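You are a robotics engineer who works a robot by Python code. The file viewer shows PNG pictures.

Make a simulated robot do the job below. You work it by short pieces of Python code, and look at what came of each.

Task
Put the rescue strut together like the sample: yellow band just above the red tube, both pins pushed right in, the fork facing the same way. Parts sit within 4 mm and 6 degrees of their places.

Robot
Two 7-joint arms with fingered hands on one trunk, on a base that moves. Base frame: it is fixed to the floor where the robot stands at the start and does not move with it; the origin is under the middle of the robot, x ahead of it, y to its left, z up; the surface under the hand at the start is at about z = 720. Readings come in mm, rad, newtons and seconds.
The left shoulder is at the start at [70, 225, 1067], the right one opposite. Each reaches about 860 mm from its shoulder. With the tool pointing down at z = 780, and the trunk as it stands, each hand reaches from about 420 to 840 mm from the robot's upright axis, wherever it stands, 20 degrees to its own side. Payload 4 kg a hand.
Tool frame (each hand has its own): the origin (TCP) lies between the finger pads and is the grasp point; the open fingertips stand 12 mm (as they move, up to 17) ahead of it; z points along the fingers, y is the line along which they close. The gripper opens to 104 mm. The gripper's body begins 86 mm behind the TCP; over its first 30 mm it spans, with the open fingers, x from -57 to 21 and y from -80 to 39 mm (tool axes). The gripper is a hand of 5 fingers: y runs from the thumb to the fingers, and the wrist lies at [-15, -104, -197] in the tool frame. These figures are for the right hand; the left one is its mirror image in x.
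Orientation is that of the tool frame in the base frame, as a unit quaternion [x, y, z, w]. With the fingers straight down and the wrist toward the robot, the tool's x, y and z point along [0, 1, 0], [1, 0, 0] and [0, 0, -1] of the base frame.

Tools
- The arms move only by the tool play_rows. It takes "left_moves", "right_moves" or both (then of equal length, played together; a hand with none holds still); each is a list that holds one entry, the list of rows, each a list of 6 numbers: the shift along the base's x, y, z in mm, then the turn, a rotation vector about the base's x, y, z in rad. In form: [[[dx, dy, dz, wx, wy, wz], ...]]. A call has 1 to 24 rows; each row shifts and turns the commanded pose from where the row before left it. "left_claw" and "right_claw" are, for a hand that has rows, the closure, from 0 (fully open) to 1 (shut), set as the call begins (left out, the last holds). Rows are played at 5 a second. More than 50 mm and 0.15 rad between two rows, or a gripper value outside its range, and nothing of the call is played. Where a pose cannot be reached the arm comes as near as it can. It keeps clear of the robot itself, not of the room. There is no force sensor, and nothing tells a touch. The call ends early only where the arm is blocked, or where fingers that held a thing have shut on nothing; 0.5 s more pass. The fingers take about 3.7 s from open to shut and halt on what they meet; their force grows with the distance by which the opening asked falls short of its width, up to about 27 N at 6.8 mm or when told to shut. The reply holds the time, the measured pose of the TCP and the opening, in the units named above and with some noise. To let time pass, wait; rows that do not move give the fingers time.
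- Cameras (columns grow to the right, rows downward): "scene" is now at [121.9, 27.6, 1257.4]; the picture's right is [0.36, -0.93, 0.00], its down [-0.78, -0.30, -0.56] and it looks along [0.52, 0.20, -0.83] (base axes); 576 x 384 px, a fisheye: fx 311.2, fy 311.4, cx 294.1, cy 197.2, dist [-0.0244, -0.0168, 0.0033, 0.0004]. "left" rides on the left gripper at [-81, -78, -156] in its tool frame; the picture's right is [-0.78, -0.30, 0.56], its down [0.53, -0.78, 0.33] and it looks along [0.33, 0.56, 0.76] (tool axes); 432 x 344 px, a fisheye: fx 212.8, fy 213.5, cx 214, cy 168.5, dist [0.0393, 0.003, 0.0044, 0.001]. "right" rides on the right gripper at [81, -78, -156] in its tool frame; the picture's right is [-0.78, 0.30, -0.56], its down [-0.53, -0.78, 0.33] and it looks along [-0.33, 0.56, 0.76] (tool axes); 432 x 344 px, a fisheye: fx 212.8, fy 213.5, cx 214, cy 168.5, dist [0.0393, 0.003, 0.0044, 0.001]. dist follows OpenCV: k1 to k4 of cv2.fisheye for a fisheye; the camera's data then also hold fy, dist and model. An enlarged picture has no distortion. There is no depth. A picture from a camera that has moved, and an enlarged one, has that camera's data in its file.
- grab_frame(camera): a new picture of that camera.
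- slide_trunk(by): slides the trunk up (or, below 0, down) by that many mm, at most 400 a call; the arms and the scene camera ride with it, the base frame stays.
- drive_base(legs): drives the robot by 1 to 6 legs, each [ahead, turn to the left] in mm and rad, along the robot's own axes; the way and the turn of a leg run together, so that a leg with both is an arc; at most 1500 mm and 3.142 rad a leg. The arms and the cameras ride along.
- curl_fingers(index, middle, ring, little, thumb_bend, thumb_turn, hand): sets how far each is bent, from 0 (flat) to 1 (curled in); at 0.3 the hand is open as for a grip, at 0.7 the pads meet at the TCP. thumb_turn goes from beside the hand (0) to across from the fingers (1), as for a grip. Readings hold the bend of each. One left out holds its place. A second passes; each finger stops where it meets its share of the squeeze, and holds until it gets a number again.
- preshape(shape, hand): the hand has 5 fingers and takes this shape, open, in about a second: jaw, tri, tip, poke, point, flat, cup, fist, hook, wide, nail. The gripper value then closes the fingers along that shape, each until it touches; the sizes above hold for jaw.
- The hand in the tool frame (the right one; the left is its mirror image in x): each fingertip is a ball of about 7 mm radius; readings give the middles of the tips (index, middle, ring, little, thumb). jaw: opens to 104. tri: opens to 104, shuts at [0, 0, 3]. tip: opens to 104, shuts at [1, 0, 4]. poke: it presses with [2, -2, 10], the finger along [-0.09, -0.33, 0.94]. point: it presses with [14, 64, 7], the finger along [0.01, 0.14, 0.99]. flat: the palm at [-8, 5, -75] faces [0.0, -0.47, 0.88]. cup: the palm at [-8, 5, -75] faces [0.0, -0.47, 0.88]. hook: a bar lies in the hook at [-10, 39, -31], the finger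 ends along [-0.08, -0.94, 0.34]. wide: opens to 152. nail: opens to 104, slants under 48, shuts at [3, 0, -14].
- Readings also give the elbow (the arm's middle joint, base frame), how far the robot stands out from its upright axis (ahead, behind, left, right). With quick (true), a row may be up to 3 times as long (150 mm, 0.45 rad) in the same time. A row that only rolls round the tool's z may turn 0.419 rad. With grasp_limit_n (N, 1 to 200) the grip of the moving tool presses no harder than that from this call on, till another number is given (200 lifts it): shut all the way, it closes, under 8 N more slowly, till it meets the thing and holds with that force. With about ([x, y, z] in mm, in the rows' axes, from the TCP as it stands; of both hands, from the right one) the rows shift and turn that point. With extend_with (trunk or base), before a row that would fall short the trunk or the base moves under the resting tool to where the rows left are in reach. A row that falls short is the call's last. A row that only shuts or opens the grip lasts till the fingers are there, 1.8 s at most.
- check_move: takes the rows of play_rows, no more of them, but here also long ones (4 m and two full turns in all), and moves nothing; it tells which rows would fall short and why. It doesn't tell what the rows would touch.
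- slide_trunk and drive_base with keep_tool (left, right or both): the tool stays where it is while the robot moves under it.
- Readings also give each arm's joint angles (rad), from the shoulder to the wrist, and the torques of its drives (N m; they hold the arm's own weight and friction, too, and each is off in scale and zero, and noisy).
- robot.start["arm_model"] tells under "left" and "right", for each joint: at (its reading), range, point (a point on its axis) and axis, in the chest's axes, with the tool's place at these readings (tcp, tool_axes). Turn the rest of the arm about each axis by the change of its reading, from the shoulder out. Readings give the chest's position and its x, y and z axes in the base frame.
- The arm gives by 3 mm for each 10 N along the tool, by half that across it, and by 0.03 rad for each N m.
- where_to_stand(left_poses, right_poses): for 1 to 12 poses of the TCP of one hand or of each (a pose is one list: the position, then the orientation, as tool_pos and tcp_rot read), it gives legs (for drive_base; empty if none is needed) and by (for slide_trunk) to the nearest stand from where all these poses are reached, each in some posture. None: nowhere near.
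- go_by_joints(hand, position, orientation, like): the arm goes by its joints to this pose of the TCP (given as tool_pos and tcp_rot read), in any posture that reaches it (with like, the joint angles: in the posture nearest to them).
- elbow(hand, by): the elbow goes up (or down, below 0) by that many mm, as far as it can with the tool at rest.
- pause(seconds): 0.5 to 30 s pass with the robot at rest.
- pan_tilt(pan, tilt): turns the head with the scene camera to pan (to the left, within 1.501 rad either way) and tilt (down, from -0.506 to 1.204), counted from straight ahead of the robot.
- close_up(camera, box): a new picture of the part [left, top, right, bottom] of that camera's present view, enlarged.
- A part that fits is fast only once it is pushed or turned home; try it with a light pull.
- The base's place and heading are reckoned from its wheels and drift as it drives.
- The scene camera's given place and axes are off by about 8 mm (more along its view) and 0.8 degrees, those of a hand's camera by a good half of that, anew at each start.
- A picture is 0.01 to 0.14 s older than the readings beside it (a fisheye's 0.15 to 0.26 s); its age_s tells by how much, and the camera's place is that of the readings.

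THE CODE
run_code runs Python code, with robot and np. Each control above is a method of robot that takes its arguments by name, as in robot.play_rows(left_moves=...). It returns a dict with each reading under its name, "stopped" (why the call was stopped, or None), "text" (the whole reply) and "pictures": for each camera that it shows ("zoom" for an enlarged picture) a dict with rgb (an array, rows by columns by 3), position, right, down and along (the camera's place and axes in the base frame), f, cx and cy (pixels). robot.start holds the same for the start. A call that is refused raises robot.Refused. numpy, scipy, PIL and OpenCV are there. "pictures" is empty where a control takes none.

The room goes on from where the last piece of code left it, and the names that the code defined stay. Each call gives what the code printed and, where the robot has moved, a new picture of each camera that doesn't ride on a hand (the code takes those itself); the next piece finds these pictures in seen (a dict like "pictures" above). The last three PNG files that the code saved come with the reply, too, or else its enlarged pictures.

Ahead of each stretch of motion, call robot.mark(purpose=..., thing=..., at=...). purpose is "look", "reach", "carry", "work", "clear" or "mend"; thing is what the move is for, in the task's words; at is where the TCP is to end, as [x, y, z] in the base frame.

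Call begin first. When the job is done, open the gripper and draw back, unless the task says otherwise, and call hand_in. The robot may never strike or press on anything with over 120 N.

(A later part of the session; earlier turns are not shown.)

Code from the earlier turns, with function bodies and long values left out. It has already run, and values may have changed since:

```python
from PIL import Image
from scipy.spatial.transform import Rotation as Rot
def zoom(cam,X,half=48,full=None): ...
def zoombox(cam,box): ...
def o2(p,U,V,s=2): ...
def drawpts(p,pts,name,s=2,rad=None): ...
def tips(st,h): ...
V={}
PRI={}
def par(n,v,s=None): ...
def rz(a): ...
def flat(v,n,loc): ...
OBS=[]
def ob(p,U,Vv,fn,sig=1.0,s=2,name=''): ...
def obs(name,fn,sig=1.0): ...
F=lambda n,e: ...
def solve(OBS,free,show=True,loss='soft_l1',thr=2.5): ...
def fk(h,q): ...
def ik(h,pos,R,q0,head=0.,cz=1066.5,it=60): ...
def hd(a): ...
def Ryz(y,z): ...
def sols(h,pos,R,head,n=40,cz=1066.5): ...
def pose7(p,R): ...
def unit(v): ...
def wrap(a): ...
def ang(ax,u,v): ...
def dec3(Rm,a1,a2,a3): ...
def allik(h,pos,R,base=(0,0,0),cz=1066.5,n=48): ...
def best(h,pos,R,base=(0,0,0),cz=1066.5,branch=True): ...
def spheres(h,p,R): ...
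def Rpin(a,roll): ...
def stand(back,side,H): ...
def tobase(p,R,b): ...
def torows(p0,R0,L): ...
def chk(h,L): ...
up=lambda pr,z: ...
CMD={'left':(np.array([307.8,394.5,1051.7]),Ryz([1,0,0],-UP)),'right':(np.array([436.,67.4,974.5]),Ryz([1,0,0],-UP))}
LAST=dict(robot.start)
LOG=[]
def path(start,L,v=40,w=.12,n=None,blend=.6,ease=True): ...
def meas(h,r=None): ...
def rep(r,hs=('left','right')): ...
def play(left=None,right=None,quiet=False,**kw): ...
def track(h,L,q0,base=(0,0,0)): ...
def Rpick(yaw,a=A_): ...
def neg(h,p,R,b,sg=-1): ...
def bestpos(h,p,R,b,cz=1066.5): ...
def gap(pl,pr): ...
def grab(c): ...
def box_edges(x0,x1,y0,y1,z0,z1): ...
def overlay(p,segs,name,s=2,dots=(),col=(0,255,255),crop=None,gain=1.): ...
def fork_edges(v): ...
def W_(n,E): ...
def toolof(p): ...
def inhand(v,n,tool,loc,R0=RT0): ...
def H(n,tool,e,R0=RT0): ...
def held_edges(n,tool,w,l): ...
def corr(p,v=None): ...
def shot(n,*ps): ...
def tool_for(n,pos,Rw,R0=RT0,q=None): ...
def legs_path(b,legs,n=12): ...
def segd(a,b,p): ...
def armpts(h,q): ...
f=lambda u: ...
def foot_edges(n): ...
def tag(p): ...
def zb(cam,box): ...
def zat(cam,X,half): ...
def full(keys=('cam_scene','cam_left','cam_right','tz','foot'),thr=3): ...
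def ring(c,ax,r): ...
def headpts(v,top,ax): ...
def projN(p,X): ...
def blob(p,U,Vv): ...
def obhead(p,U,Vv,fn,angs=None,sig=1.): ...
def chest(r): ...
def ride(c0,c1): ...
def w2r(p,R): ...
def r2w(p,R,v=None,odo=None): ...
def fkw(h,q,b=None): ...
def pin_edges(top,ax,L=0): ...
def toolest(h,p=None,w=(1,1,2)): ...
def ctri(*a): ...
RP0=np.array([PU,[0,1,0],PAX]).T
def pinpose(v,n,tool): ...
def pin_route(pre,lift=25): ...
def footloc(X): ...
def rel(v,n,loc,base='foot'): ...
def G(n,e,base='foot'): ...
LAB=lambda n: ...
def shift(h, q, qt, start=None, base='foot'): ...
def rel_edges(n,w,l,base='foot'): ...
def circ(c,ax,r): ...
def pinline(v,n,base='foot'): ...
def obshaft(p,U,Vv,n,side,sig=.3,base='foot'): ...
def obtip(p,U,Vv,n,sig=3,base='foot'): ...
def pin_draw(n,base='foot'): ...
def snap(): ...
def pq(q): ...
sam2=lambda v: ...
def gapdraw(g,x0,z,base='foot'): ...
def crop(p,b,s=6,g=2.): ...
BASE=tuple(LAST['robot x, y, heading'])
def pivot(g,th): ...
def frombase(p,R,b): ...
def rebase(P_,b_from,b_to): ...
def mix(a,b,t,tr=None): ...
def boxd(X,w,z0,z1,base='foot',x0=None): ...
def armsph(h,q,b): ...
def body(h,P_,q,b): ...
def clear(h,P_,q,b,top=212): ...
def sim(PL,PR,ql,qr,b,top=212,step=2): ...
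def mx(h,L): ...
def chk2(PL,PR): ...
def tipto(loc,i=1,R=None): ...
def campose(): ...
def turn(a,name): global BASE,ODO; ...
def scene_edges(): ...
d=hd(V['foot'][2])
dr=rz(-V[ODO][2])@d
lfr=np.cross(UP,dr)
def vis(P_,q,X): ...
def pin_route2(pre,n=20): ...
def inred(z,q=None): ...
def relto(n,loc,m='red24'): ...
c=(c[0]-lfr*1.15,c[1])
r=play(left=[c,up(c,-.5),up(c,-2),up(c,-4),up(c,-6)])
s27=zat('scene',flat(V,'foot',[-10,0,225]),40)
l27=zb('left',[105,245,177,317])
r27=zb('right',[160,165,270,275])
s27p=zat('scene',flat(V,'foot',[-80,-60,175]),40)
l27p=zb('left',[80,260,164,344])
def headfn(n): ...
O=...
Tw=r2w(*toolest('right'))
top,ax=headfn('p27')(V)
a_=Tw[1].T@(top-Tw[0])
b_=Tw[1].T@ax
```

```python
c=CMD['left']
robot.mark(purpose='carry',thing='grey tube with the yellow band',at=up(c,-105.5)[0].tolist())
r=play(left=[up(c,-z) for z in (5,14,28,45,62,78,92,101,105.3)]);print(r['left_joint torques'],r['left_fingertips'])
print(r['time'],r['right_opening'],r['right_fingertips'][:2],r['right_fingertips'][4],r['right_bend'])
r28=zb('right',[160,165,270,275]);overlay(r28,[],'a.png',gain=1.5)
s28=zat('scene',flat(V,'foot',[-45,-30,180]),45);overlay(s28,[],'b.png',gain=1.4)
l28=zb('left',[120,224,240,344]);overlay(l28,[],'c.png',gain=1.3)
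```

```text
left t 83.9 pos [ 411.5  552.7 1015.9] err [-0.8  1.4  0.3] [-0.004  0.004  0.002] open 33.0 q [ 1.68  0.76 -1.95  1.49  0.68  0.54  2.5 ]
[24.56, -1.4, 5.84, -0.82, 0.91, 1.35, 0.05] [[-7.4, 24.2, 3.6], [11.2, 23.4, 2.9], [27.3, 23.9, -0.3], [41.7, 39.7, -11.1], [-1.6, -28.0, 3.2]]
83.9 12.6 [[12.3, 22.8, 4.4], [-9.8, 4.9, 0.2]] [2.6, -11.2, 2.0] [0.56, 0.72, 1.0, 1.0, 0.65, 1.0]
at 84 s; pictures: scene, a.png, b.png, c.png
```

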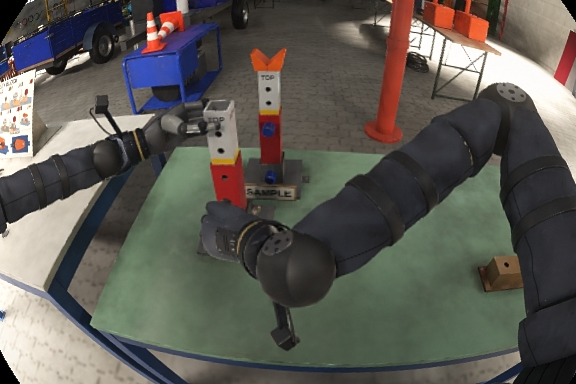

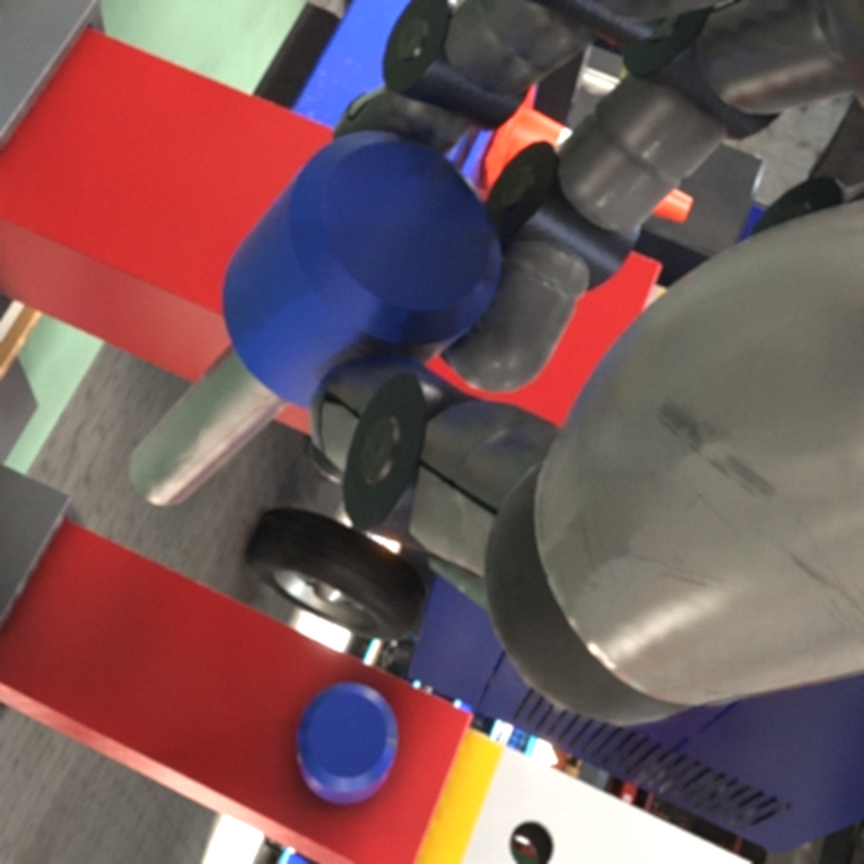

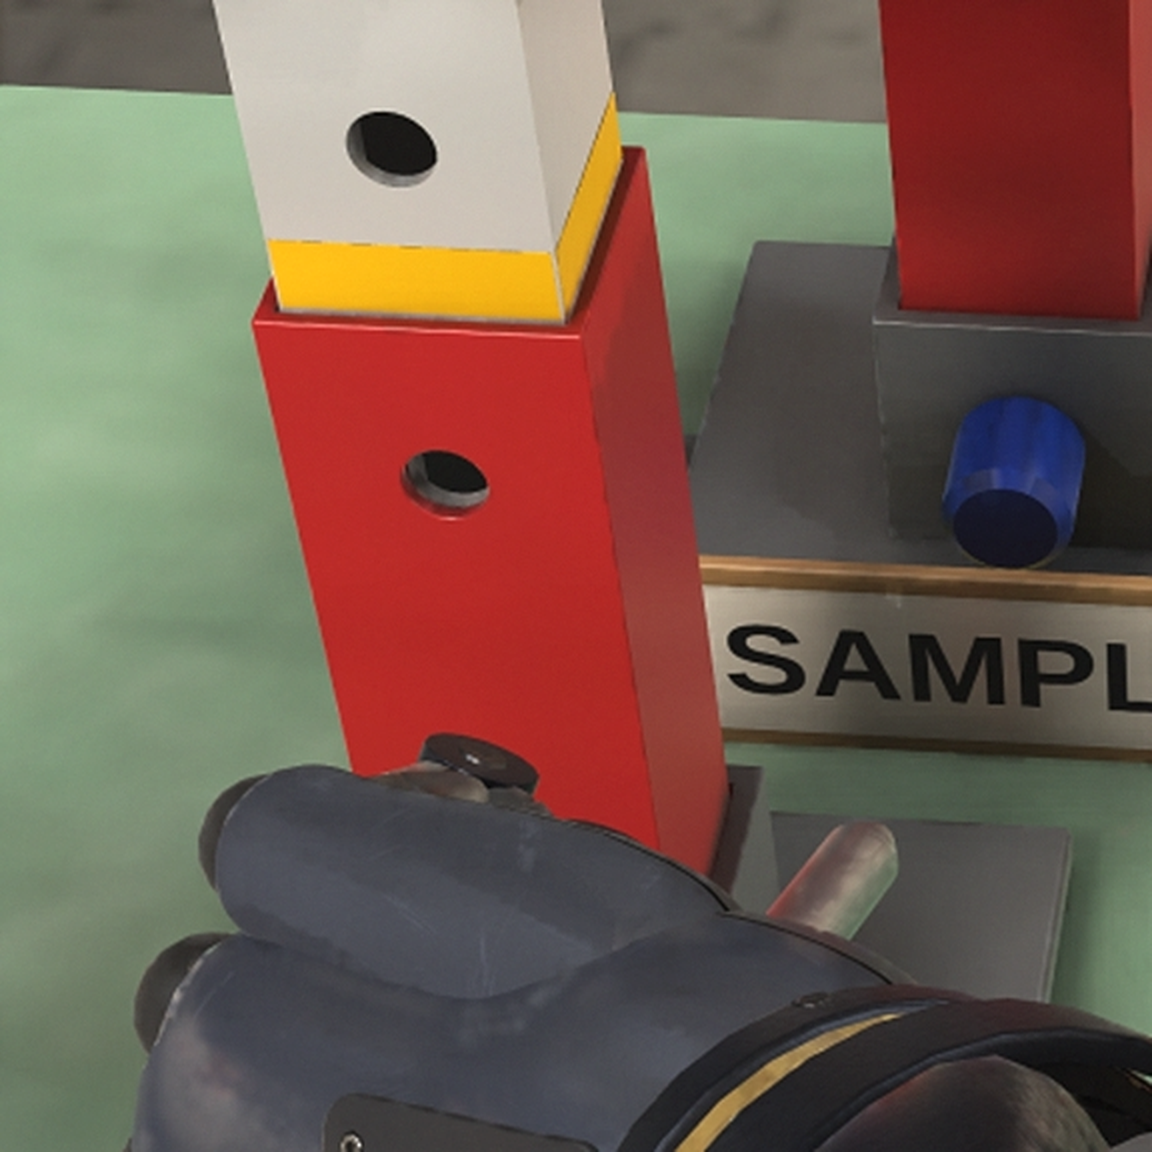

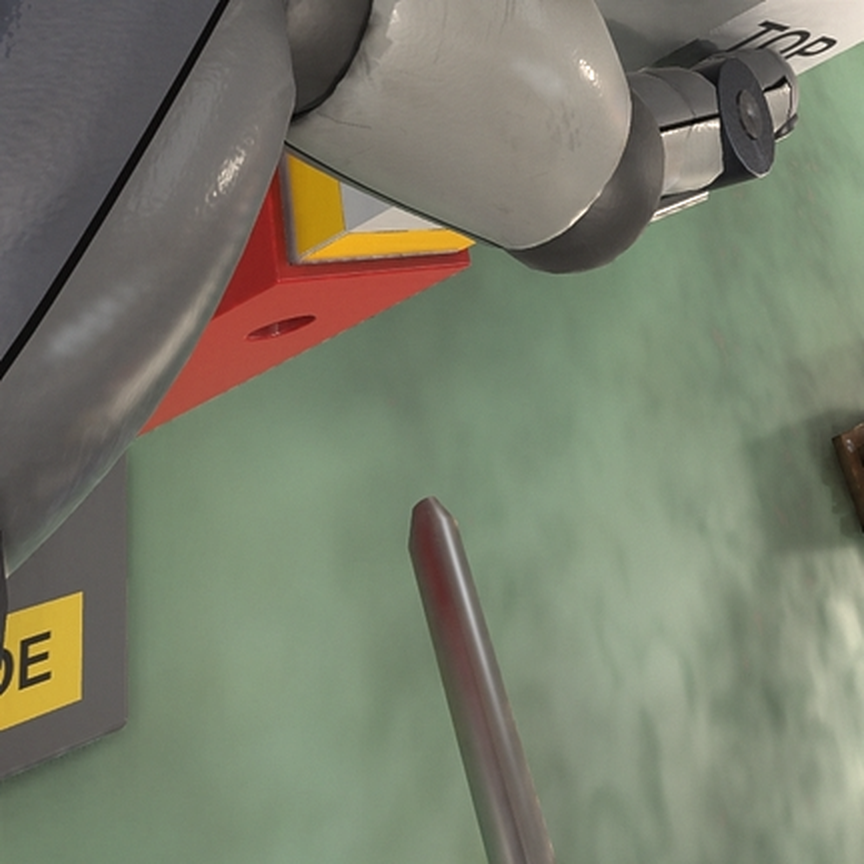

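```python
par('red28',V['red24'],[1,1,.3,.01,.01,.02])
N0=len(OBS)
for uv,e in [((252,322),'-rw,rw,rl'),((581,337),'-rw,-rw,rl'),((644,148),'rw,-rw,rl'),((445,485),'-rw,0,rl-30')]: ob(s28,*uv,G('red28',e),name=e)
for uv,e in [((471,263),'-rw,-rw,rl'),((281,328),'-rw,0,rl-30')]: ob(l28,*uv,G('red28',e),name=e)
ob(l28,83,592,LAB('lab_FR'));ob(l28,81,701,LAB('lab_NR'))
ob(r28,661,263,G('red28','-rw,rw,rl'),1.5);ob(r28,473,715,F('sam','-rw,rw,pt+2*rl'),1.5)
solve(OBS[N0:],['red28',l28['shot'],r28['shot']])
par('p28',[-65,-80,135,-.2,-.45],[20,20,20,.3,.3]);PRI['plen']=(104.5,2)
O=[obshaft(s28,*uv,'p28',sd) for uv,sd in [((832,830),-1),((767,916),-1),((897,878),1),((850,940),1)]]
O+=[obshaft(l28,*uv,'p28',sd) for uv,sd in [((409,545),-1),((484,860),-1),((458,525),1),((554,860),1)]]
O+=[obshaft(r28,*uv,'p28',sd) for uv,sd in [((232,345),1),((138,448),1),((288,406),-1),((185,498),-1)]]
O+=[obtip(l28,425,502,'p28'),obhead(r28,390,240,headfn('p28'),angs=[0,135,150,180,210,240,270,300,330],sig=2)]
s=solve(O,['p28','plen','sr'])
def intool(n):
    Tw=r2w(*toolest('right'));top,ax=headfn(n)(V);a_=Tw[1].T@(top-Tw[0]);b_=Tw[1].T@ax
    print('in tool (u,y,along)',RP0.T@a_,RP0.T@b_)
    for i in (0,1,4):
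        f_=np.array(LAST['right_fingertips'][i])-a_;print(i,'along',round(f_@b_,1),'radial',RP0.T@(f_-(f_@b_)*b_),round(np.linalg.norm(f_-(f_@b_)*b_),1))
intool('p28')
hole=footloc(rel(V,'red28',[-V['rw'],0,70]));print(hole)
for ro in (-10,0,10,20,30,40):
    tg=shift('right',pq(V['p28']),[hole[0]-12,hole[1],hole[2],-np.radians(ro),0,0])
    PR2=path(CMD['right'],[tg],n=6)+[(tg[0]+dr*x,tg[1]) for x in (20,50,88)]
    tr_=track('right',PR2,LAST['right_joint angles'],BASE)
    a,ra=body('left',CMD['left'],LAST['left_joint angles'],BASE);c,rc=body('right',PR2[-1],tr_[-1][0],BASE)
    print(ro,'e',round(max(x[1] for x in tr_),3),tr_[5][0].round(2),tr_[-1][0].round(2),tr_[5][2].round(),'gap',round((np.linalg.norm(a[:,None]-c[None],axis=2)-ra[:,None]-rc[None]).min()))
    print('   vis',[vis(PR2[5],tr_[5][0],w2r(flat(V,'foot',l),np.eye(3))[0]) for l in ([-25,0,212],[-25,0,182],[-50,0,182],[-90,0,182])],chk('right',PR2)[:160].split('\n')[0])
```

```text
rms 0.4445966089495134
red28 [ -0.454  -0.146 111.828  -0.001   0.003   0.006] +- [0.428 0.44  0.195 0.004 0.004 0.004]
sh37 [-0.392  0.246  0.168  0.001  0.     0.   ] +- [0.445 0.429 0.574 0.001 0.002 0.002]
sh36 [ 0.577  0.163 -0.017  0.     0.001  0.001] +- [0.57  0.507 0.627 0.001 0.002 0.002]
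rms 2.3239255740999707
p28 [-58.917 -69.985 144.114  -0.169  -0.336] +- [0.74  0.269 0.333 0.008 0.004]
plen 106.124 +- [1.127]
sr 5.9468 +- [0.096]
 big 13 head right [-0.5 -2.8 -3.  -1.3 -0.1  0.5  0.9 -8.6 -7.5]
in tool (u,y,along) [  3.596   7.589 -15.683] [ 0.395 -0.122  0.911]
0 along 12.8 radial [ 3.931 16.776  0.541] 17.2
1 along 15.3 radial [-17.565  -0.82    7.51 ] 19.1
4 along 16.6 radial [ -6.868 -16.768   0.735] 18.1
[-24.958  -0.223 181.9  ]
-10 e 0.33 [ 2.37 -0.37 -2.54  2.22 -2.83  1.37 -1.6 ] [ 2.24 -0.21 -2.54  2.04 -2.83  1.17 -1.7 ] [ 174.  282. 1272.] gap 33
   vis [31, 29, 30, 28] right hand would fall short: row 4, 5, 6, 7, 8, 9 (row 4: joint 5 at its end (1 is at the shoulder); short by 14.0 mm and 0.087 rad; another posture of the arm 
0 e 0.269 [ 2.34 -0.28 -2.44  2.2  -2.83  1.21 -1.93] [ 2.21 -0.08 -2.5   2.01 -2.83  1.02 -2.06] [ 197.  262. 1274.] gap 33
   vis [34, 30, 30, 26] right hand would fall short: row 5, 6, 7, 8, 9 (row 5: the arm would meet the robot's body; short by 6.0 mm and 0.035 rad; another posture of the arm reaches th
10 e 0.005 [ 1.86  0.12 -2.01  2.16 -2.8   1.32 -2.83] [ 1.87  0.23 -2.07  1.96 -2.83  1.03 -2.91] [ 325.  184. 1153.] gap 37
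   vis [62, 48, 37, 18] every row is in reach
20 e 0.0 [ 1.93  0.07 -2.    2.11 -2.59  1.28 -2.97] [ 2.02  0.11 -2.17  1.91 -2.61  0.96 -2.97] [ 311.  199. 1176.] gap 40
   vis [38, 28, 24, 14] every row is in reach
30 e 0.0 [ 2.16 -0.09 -2.12  2.04 -2.34  1.12 -2.97] [ 2.23 -0.1  -2.33  1.85 -2.37  0.8  -2.97] [ 258.  229. 1240.] gap 43
   vis [5, -3, -7, -12] every row is in reach
40 e 0.043 [ 2.47 -0.34 -2.28  1.96 -2.04  0.8  -2.97] [ 2.45 -0.37 -2.54  1.77 -2.08  0.52 -2.97] [ 156.  268. 1297.] gap 50
   vis [-32, -36, -40, -39] right hand would fall short: row 7, 8, 9 (row 7: the arm would meet the robot's body; short by 19.0 mm and 0.035 rad; another posture of the arm reaches the las
at 84 s; pictures: scene
```

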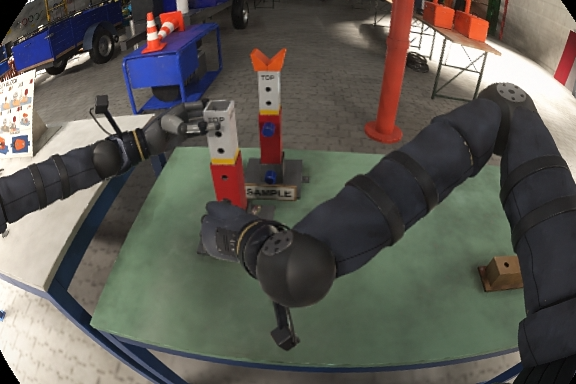

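```python
O[-1]=obhead(r28,390,240,headfn('p28'),angs=[0,135,150,180,210,240,270],sig=2)
s=solve(O,['p28','plen','sr'])
tg=shift('right',pq(V['p28']),[hole[0]-10,hole[1],hole[2]+.5,-np.radians(17),0,0])
c=CMD['right'];m=mix(c,tg,.6,.7);PR=path(c,[(m[0]-dr*6,m[1]),tg],n=8)
print([footloc(r2w(p,R)[0]+R@(r2w(*c)[1].T@(pinline(V,'p28')[0]-r2w(*c)[0]))).round().tolist() for p,R in PR])
robot.mark(purpose='carry',thing='second pin',at=(tg[0]+dr*85).tolist())
r=play(right=PR);print(r['time'],r['right_opening'],r['right_fingertips'][:2],r['right_fingertips'][4],r['right_bend'])
par('p29',[hole[0]-10,hole[1],hole[2]+.5,0,0],[20,20,20,.3,.3])
Hc=circ(rel(V,'red28',[-V['rw'],0,70]),d,6.6)[::2]
r29=zb('right',[160,165,270,275]);overlay(r29,pin_draw('p29')+Hc,'a.png',gain=1.5)
s29=zat('scene',flat(V,'foot',[-55,0,182]),40);overlay(s29,pin_draw('p29')+Hc,'b.png',gain=1.4)
l29=zb('left',[115,244,215,344]);overlay(l29,pin_draw('p29')+Hc,'c.png',gain=1.3)
```

```text
rms 0.8222515680148305
p28 [-58.679 -70.048 144.039  -0.17   -0.335] +- [0.719 0.268 0.328 0.008 0.004]
plen 104.5058 +- [1.089]
sr 5.9497 +- [0.096]
[[-58.0, -66.0, 146.0], [-55.0, -59.0, 151.0], [-53.0, -50.0, 157.0], [-51.0, -40.0, 163.0], [-47.0, -30.0, 169.0], [-43.0, -17.0, 175.0], [-38.0, -6.0, 180.0], [-35.0, -0.0, 182.0]]
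right t 86.1 pos [286.5 520.7 915.8] err [ 1.  -0.3  1.5] [ 0.002 -0.006  0.001] open 12.0 q [ 1.97  0.06 -2.05  2.14 -2.64  1.27 -2.87]
86.1 12.0 [[12.3, 22.8, 4.4], [-9.9, 4.4, 1.6]] [1.3, -11.0, 1.8] [0.56, 0.71, 1.0, 1.0, 0.65, 1.0]
at 86 s; pictures: scene, a.png, b.png, c.png
```

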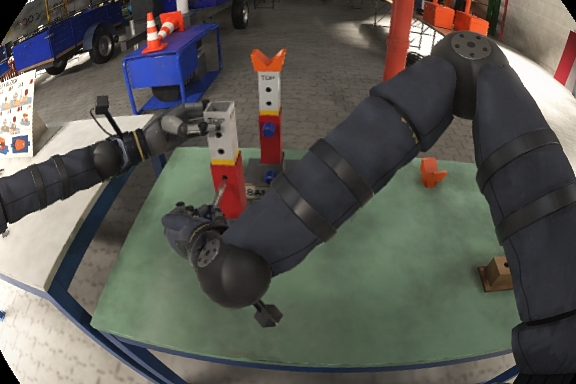

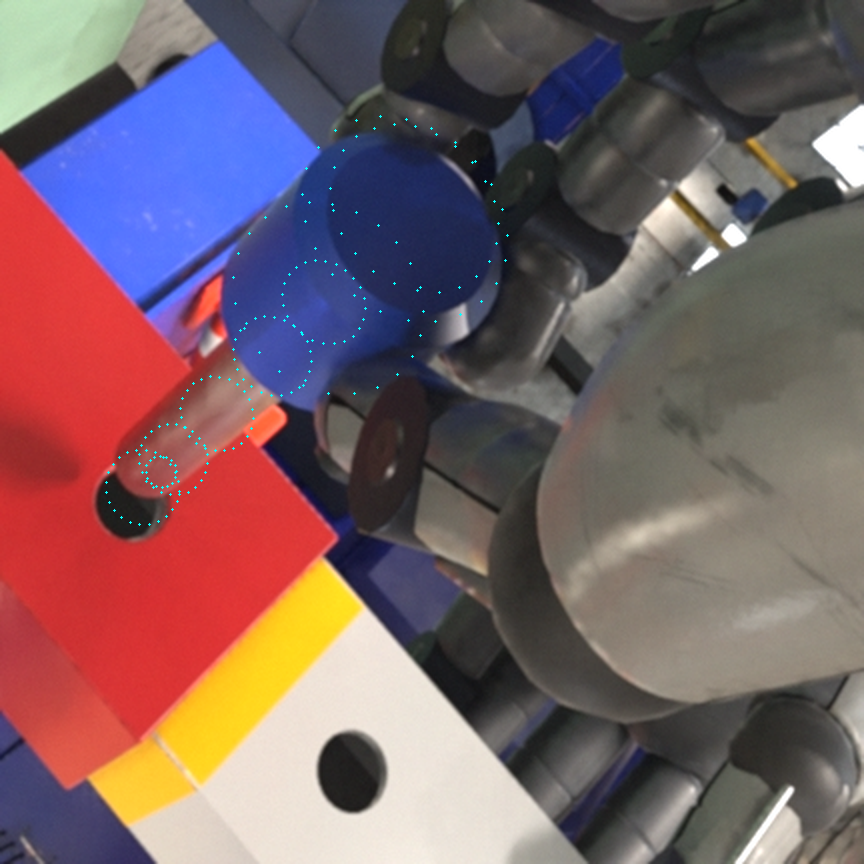

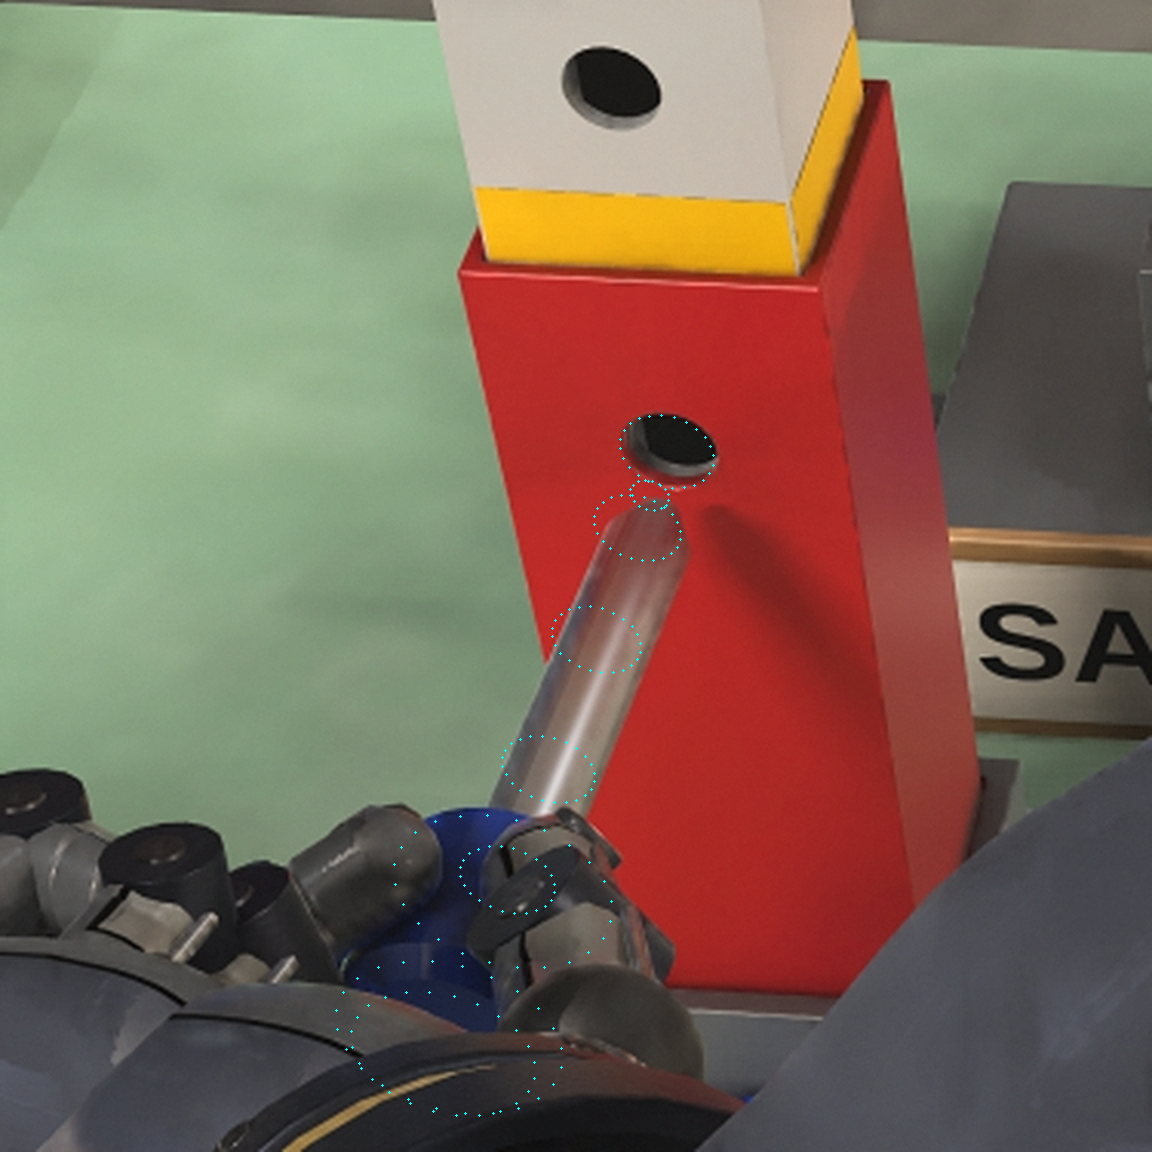

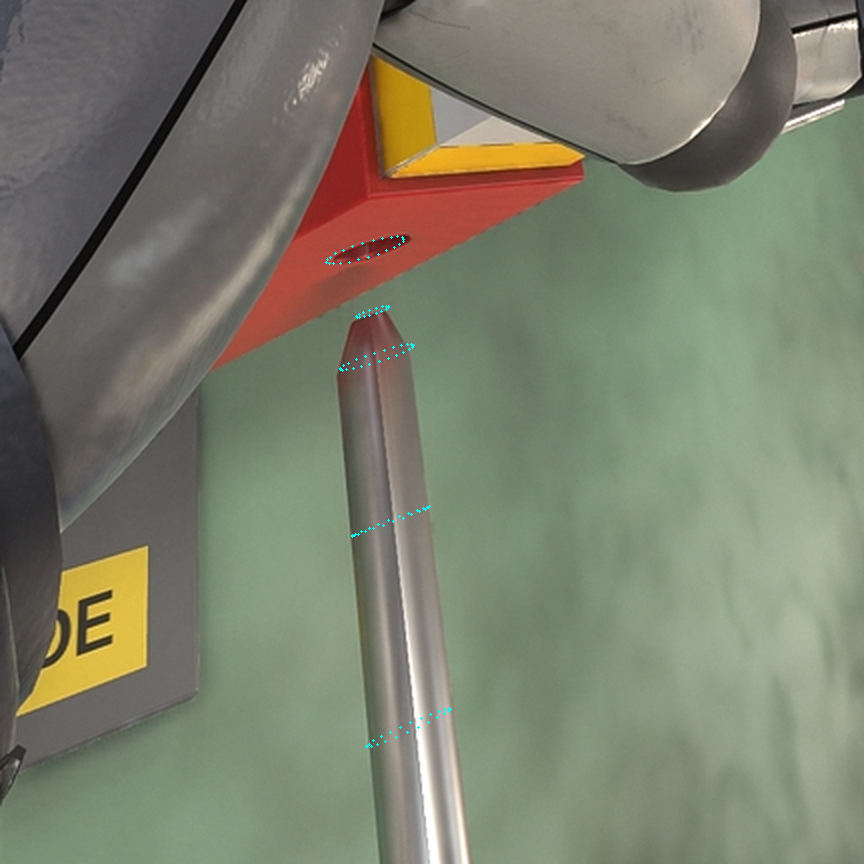

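```python
par('red29',V['red28'],[1,1,.2,.01,.01,.02]);par('grey29',inred(100,V['red28']),[.5,.5,3,.01,.01,.02])
N0=len(OBS)
for uv,e in [((458,273),'-rw,rw,rl'),((822,290),'-rw,-rw,rl'),((889,81),'rw,-rw,rl'),((670,452),'-rw,0,rl-30')]: ob(s29,*uv,G('red29',e),name=e)
for uv,e in [((585,179),'-rw,-rw,rl'),((372,249),'-rw,0,rl-30')]: ob(l29,*uv,G('red29',e),name=e)
ob(l29,148,546,LAB('lab_FR'));ob(l29,147,666,LAB('lab_NR'))
for uv,e in [((337,538),'-rw,rw,rl'),((138,742),'-rw,-rw,rl'),((68,790),'rw,-rw,rl'),((132,504),'-rw,0,rl-30')]: ob(r29,*uv,G('red29',e),1.5,name=e)
for p,uv,e in [(s29,(611,88),'-gw,0,-gh[2]'),(s29,(473,187),'-gw,gw,-gb[1]'),(s29,(789,203),'-gw,-gw,-gb[1]'),(r29,(352,772),'-gw,0,-gh[2]'),(r29,(365,607),'-gw,gw,-gb[1]'),(r29,(197,787),'-gw,-gw,-gb[1]'),(l29,(438,146),'-gw,gw,-gb[1]'),(l29,(387,177),'-gw,gw,-gb[0]')]: ob(p,*uv,G('grey29',e),1.3,name=e)
solve(OBS[N0:],['red29','grey29',l29['shot'],r29['shot']])
print('grey hole in red frame',relto('grey29',[-V['gw'],0,-V['gh'][1]],'red29'),'red hole',V['rl']-30)
O=[obshaft(s29,*uv,'p29',sd) for uv,sd in [((606,530),-1),((489,806),-1),((689,556),1),((583,818),1)]]
O+=[obshaft(l29,*uv,'p29',sd) for uv,sd in [((337,378),-1),((380,860),-1),((412,358),1),((470,860),1)]]
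O+=[obshaft(r29,*uv,'p29',sd) for uv,sd in [((230,343),1),((123,448),1),((280,402),-1),((175,492),-1)]]
O+=[obtip(l29,370,317,'p29'),obhead(r29,390,240,headfn('p29'),angs=[0,135,150,180],sig=2)]
s=solve(O[:-1],['p29']);hole=footloc(rel(V,'red29',[-V['rw'],0,70]));print(hole)
Image.fromarray(np.hstack([crop(s28,(185,210,260,275),8,1.6),crop(s29,(298,195,373,260),8,1.6)])).save('a.png')
```

```text
rms 0.6760544704160913
red29 [  0.037  -0.283 111.968   0.004  -0.002   0.008] +- [0.375 0.385 0.157 0.004 0.004 0.004]
grey29 [ -0.376  -0.405 210.918   0.007   0.007   0.009] +- [0.255 0.258 0.28  0.005 0.009 0.008]
sh39 [-0.632  0.005 -0.043 -0.    -0.001  0.   ] +- [0.399 0.369 0.557 0.001 0.002 0.001]
sh38 [ 0.83  -0.933  0.372  0.004  0.002  0.   ] +- [0.524 0.639 0.609 0.002 0.002 0.002]
grey hole in red frame [-21.953   0.364  68.879] red hole 69.9177700470135
rms 0.8947690107554458
p29 [-35.152  -1.081 179.775  -0.011  -0.036] +- [0.57  0.23  0.227 0.005 0.005]
[-24.808  -0.76  181.918]
at 86 s; pictures: a.png
```

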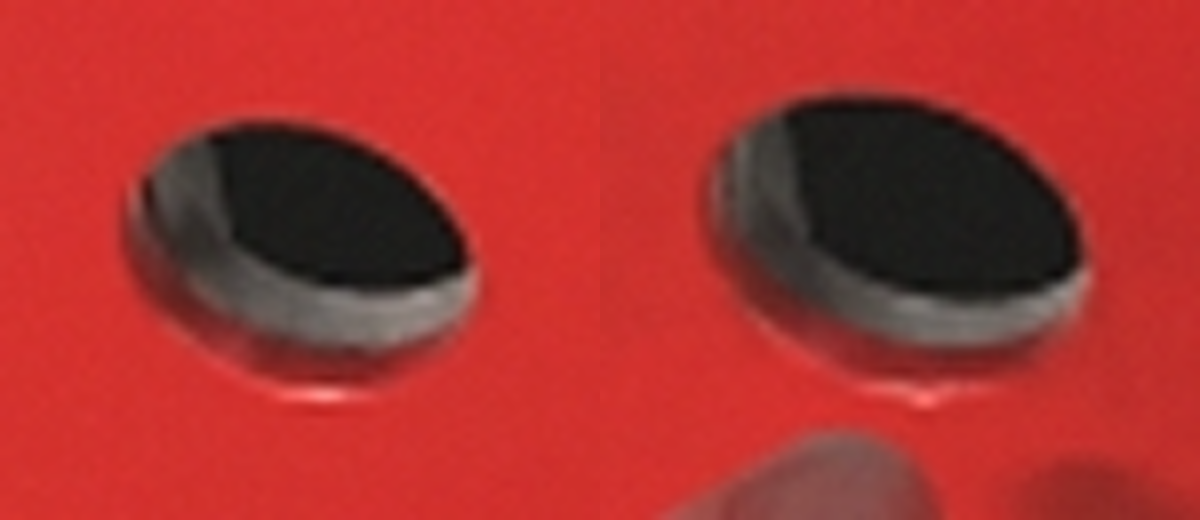

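```python
tg=shift('right',pq(V['p29']),[hole[0]-4,hole[1],hole[2]+.3,0,0,.005])
c=CMD['right'];cl=CMD['left']
PR=[mix(c,tg,.55),tg]+[(tg[0]+dr*x,tg[1]) for x in (2,5,9,13,18,24,28)]
PL=[up(cl,.5),up(cl,1.0)]
robot.mark(purpose='work',thing='second pin',at=(tg[0]+dr*79).tolist())
r=play(right=PR,left=PL);print(r['time'],r['right_opening'],r['right_fingertips'][:2],r['right_fingertips'][4],r['right_joint torques'],r['left_joint torques'])
par('p30',[hole[0]+24,hole[1],hole[2],.005,0],[20,20,20,.3,.3])
r30=zb('right',[160,165,270,275]);overlay(r30,pin_draw('p30')+Hc,'a.png',gain=1.5)
s30=zat('scene',flat(V,'foot',[-45,0,182]),40);overlay(s30,pin_draw('p30')+Hc,'b.png',gain=1.4)
l30=zb('left',[115,244,215,344]);overlay(l30,pin_draw('p30')+Hc,'c.png',gain=1.3)
```

```text
left t 88.4 pos [ 411.1  551.2 1018.4] err [-1.2 -0.1  1.8] [-0.004  0.004  0.002] open 33.3 q [ 1.68  0.76 -1.95  1.49  0.68  0.54  2.5 ]
right t 88.4 pos [317.9 526.9 914.9] err [-0.9 -0.3  1.5] [ 0.003 -0.002 -0.002] open 12.5 q [ 1.97  0.1  -2.1   2.08 -2.71  1.18 -2.89]
88.4 12.5 [[12.3, 22.8, 4.4], [-8.7, 5.4, 0.2]] [1.3, -11.0, 1.8] [12.46, 1.91, 4.85, -1.47, -1.05, 0.66, 0.03] [24.66, -0.24, 5.95, -0.46, 0.88, 1.29, 0.01]
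at 88 s; pictures: scene, a.png, b.png, c.png
```

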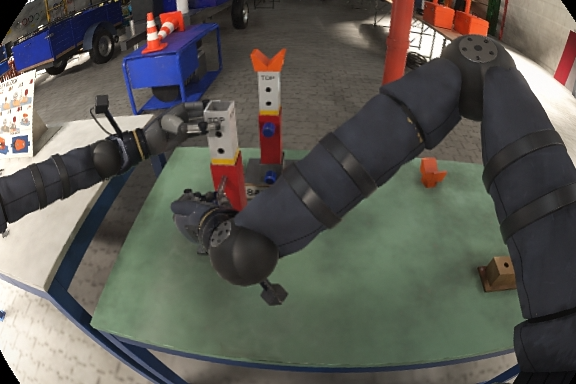

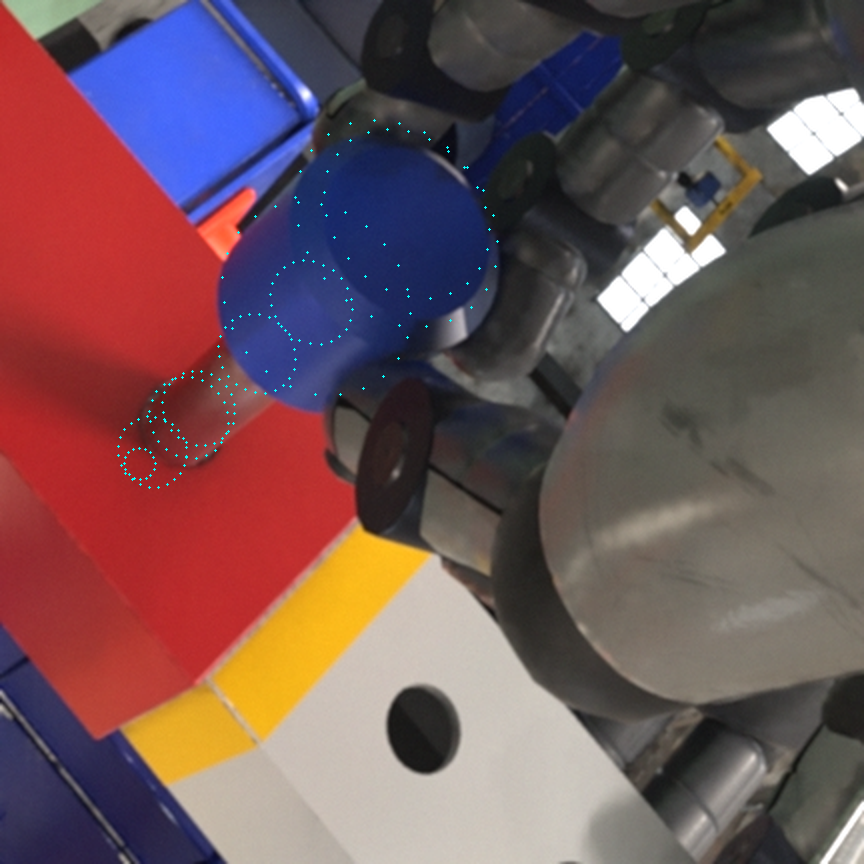

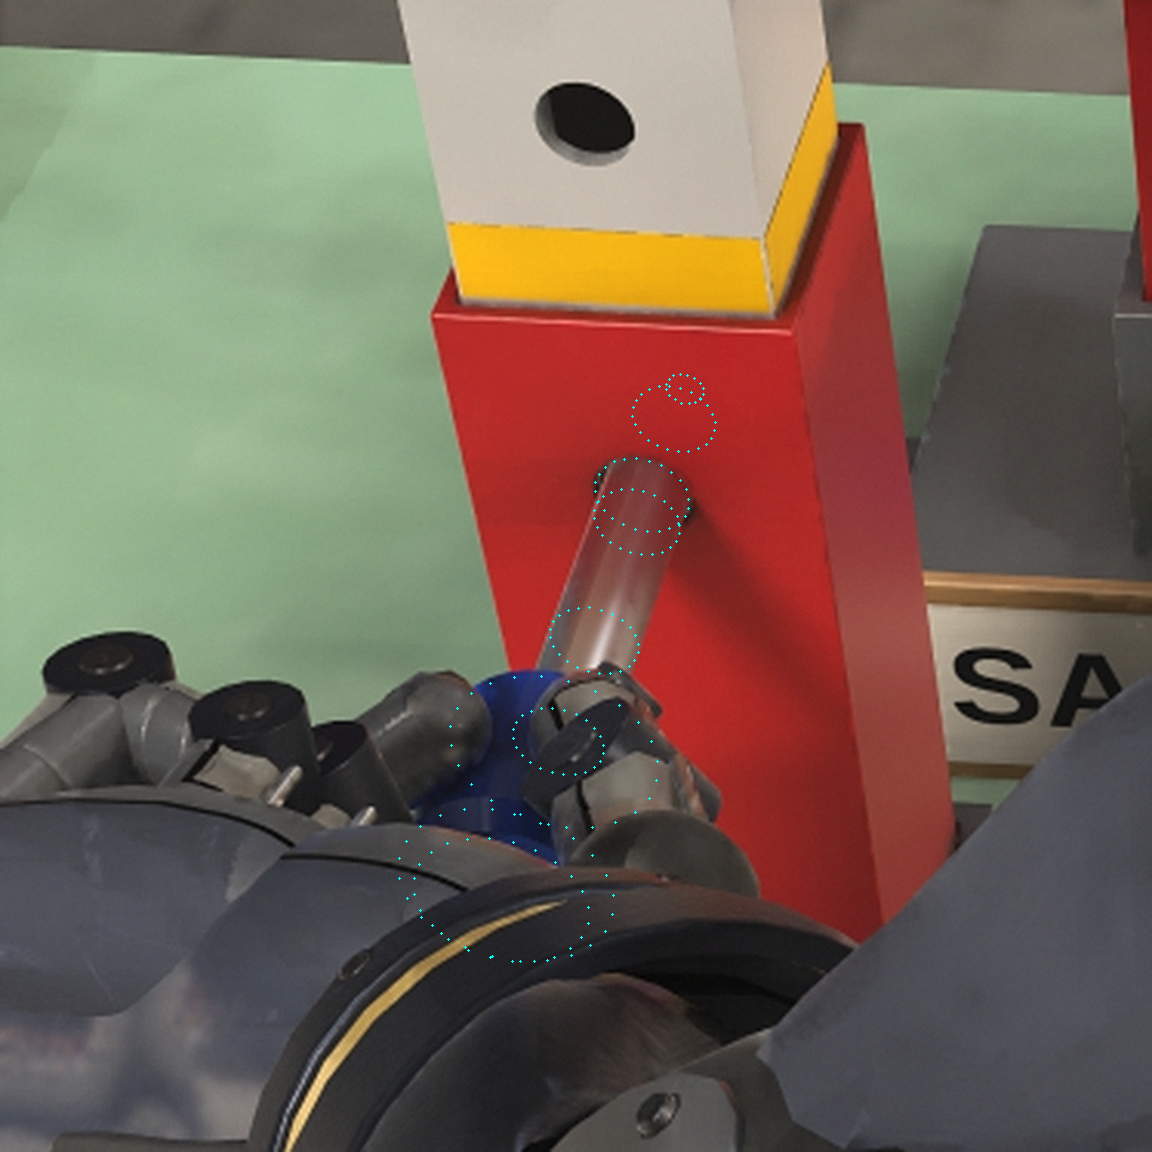

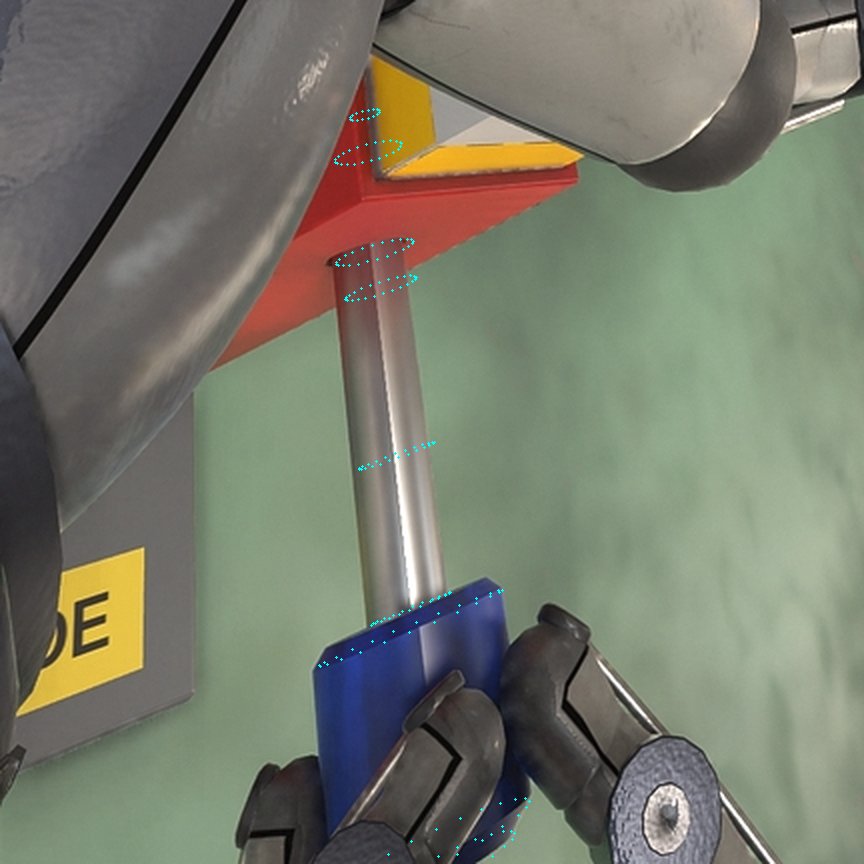

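```python
c=CMD['right']
r=play(right=[(c[0]+dr*x,c[1]) for x in (5,12,17,20,23,26,29,33,39,45,49,51,52)]);print(r['time'],r['right_opening'],r['right_fingertips'][:2],r['right_fingertips'][4],r['right_joint torques'],r['left_joint torques'])
par('p31',[hole[0]+75,hole[1],hole[2],.005,0],[20,20,20,.3,.3])
r31=zb('right',[160,165,270,275]);overlay(r31,pin_draw('p31'),'a.png',gain=1.5)
s31=zat('scene',flat(V,'foot',[-25,0,200]),50);overlay(s31,rel_edges('red29',V['rw'],100),'b.png',gain=1.4)
l31=zb('left',[115,244,215,344]);overlay(l31,[],'c.png',gain=1.5)
```

```text
time: 89.3
left_tool_pos: [411.0, 550.6, 1020.1]
left_tcp_rot: [0.442, 0.545, -0.442, 0.559]
left_opening: 33.3
left_shape: jaw
left_bend: [0.57, 0.57, 0.57, 0.46, 0.55, 1.0]
left_fingertips: [[-4.7, 24.0, 4.3], [11.2, 23.4, 2.9], [28.4, 24.2, 0.3], [41.7, 39.7, -11.1], [0.3, -28.0, 2.4]]
left_joint angles: [1.684, 0.763, -1.951, 1.492, 0.682, 0.539, 2.503]
left_joint torques: [23.05, -0.65, 5.11, -0.57, 0.59, 1.06, -0.02]
left_elbow: [-27.1, 781.0, 1087.7]
right_tool_pos: [336.0, 530.1, 914.5]
right_tcp_rot: [-0.271, 0.726, -0.065, 0.629]
right_opening: 1.5
right_shape: tri
right_bend: [0.68, 0.71, 0.96, 0.96, 0.7, 1.0]
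right_fingertips: [[9.8, 9.5, 3.8], [-8.5, 6.1, 3.1], [-24.3, -8.0, -55.9], [-35.7, -8.1, -61.7], [1.4, -5.9, 3.1]]
right_joint angles: [1.97, 0.12, -2.11, 2.047, -2.721, 1.127, -2.911]
right_joint torques: [13.02, 3.09, 4.51, -1.46, -0.74, 0.43, 0.04]
right_elbow: [317.8, 180.9, 1185.2]
right joints allow a turn about the tool's z of: [0.0, -0.349]
trunk travel left (down, up): [-561.0, 379.0]
robot x, y, heading: [-132.4, 241.2, 0.445]
stands out: [688.0, 270.0, 517.0, 323.0]
chest position: [-129.0, 243.5, 1065.5]
chest axes: [[0.9046, 0.4262, -0.0004], [-0.4262, 0.9046, -0.0001], [0.0003, 0.0002, 1.0]]
head pan, tilt: [-0.148, 0.75]
stopped in row 3 (right hand): the held thing left the tool; the commanded pose is now the measured one
STOPPED stopped in row 3 (right hand): the held thing left the tool; the commanded pose is now the measured one
right t 89.3 pos [336.  530.1 914.5] err [-33.6  -8.4   1.1] [ 0.004 -0.001 -0.001] open 1.5 q [ 1.97  0.12 -2.11  2.05 -2.72  1.13 -2.91]
89.3 1.5 [[9.8, 9.5, 3.8], [-8.5, 6.1, 3.1]] [1.4, -5.9, 3.1] [13.02, 3.09, 4.51, -1.46, -0.74, 0.43, 0.04] [23.05, -0.65, 5.11, -0.57, 0.59, 1.06, -0.02]
at 89 s; pictures: scene, a.png, b.png, c.png
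```

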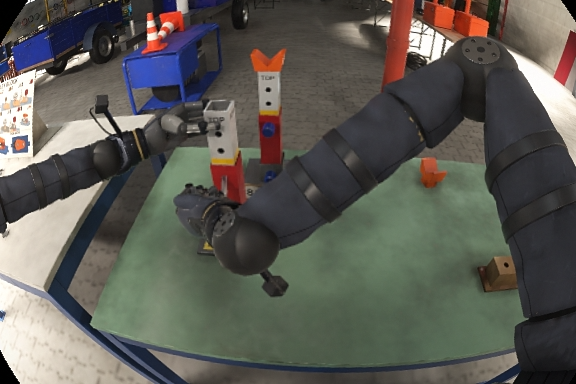

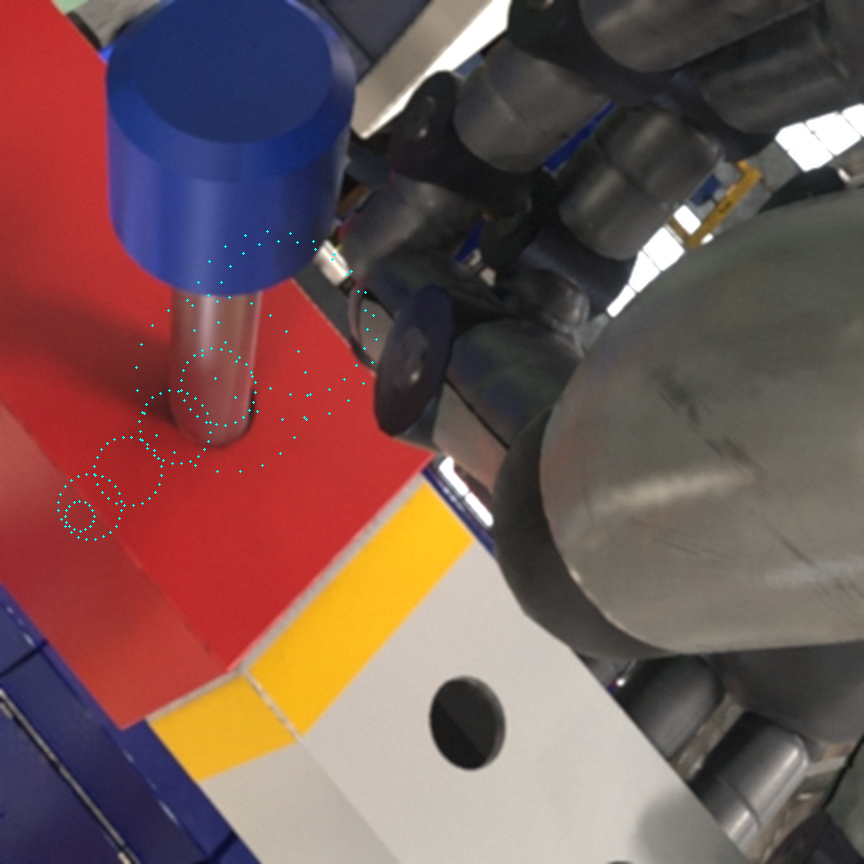

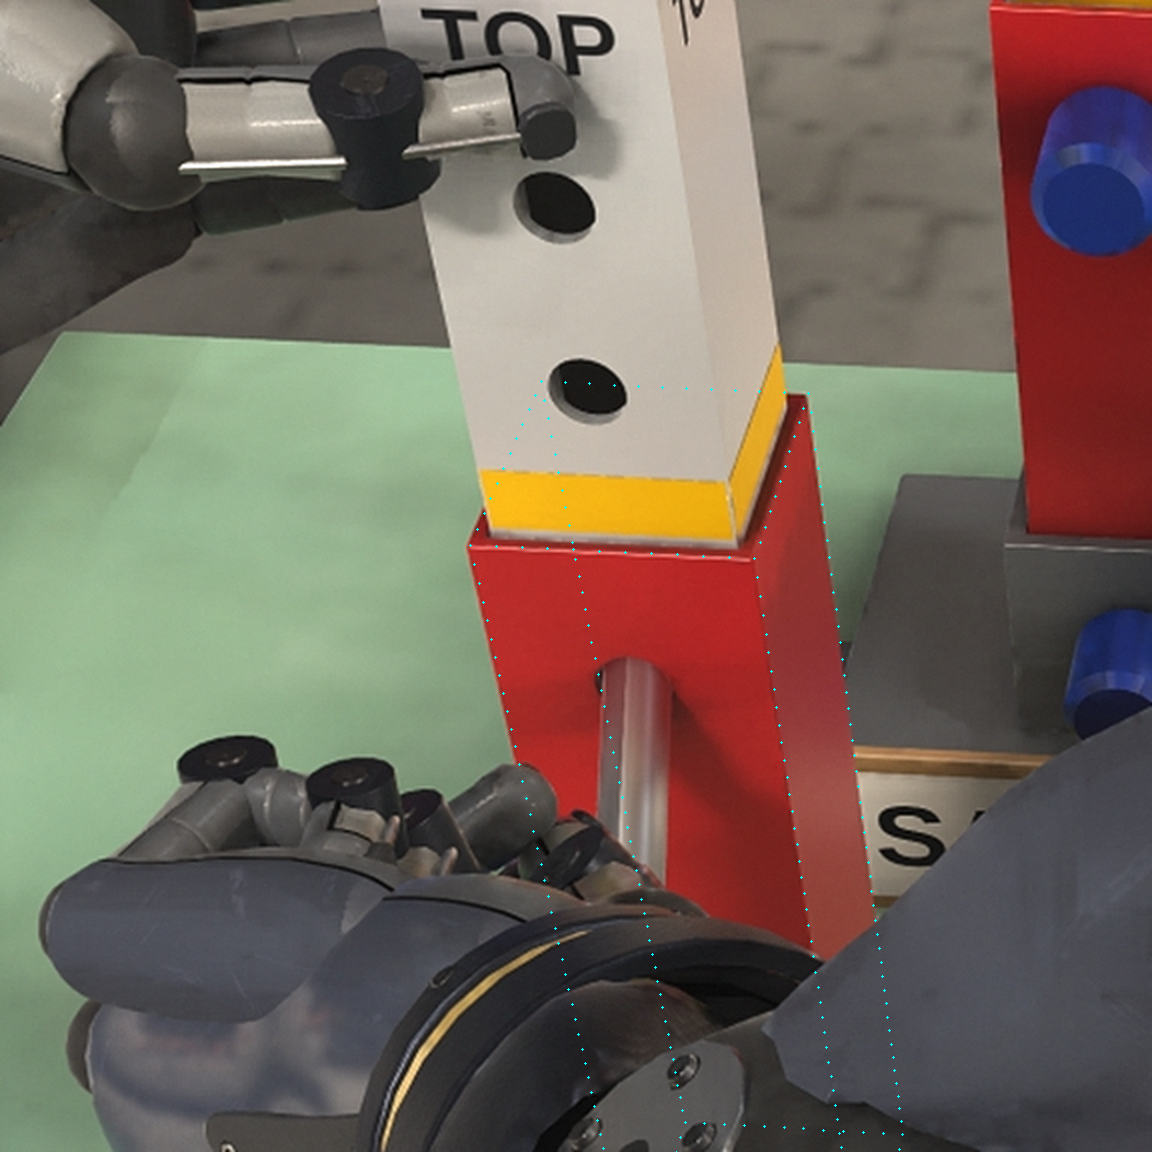

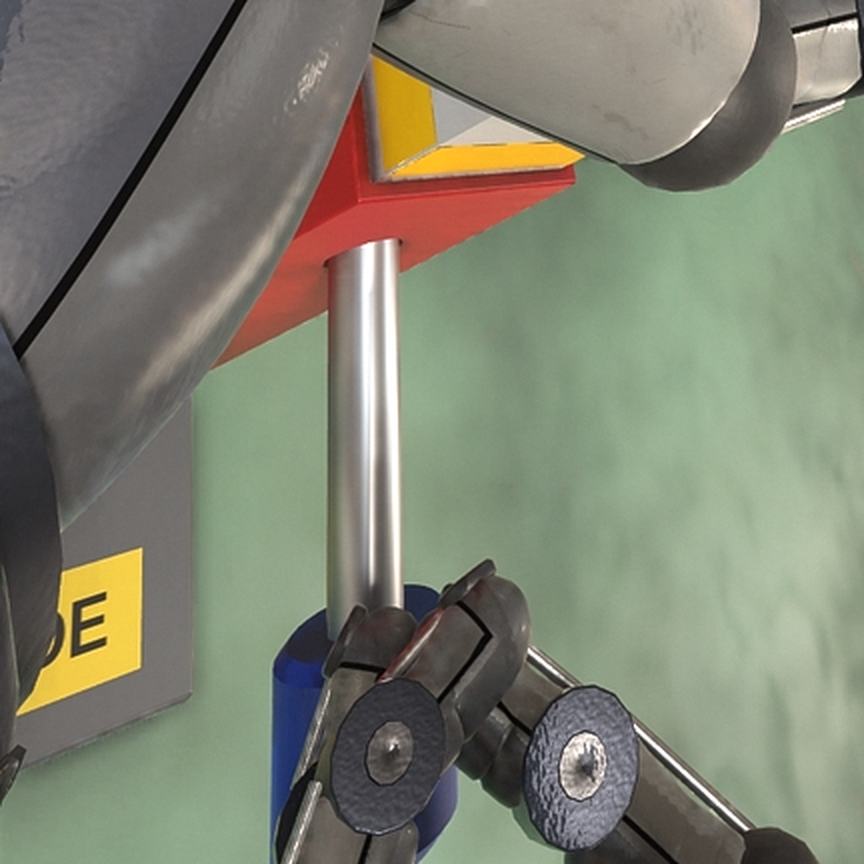

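```python
CMD['right']=toolest('right',w=(1,1,0))[0],Rot.from_matrix([meas('right')[1],toolof(grab('right'))[1]]).mean().as_matrix()
r32=zb('right',[150,145,270,265]);overlay(r32,[],'a.png',gain=1.5)
s32=zat('scene',flat(V,'foot',[-45,0,182]),40);overlay(s32,[],'b.png',gain=1.4)
l32=zb('left',[105,234,225,344]);overlay(l32,[],'c.png',gain=1.5)
print(CMD['right'][0],r31['position'],r32['position'],r32['age_s'])
```

```text
[335.233 530.028 914.243] [205.7 387.8 908. ] [205.7 387.8 908. ] 0.19
at 89 s; pictures: a.png, b.png, c.png
```

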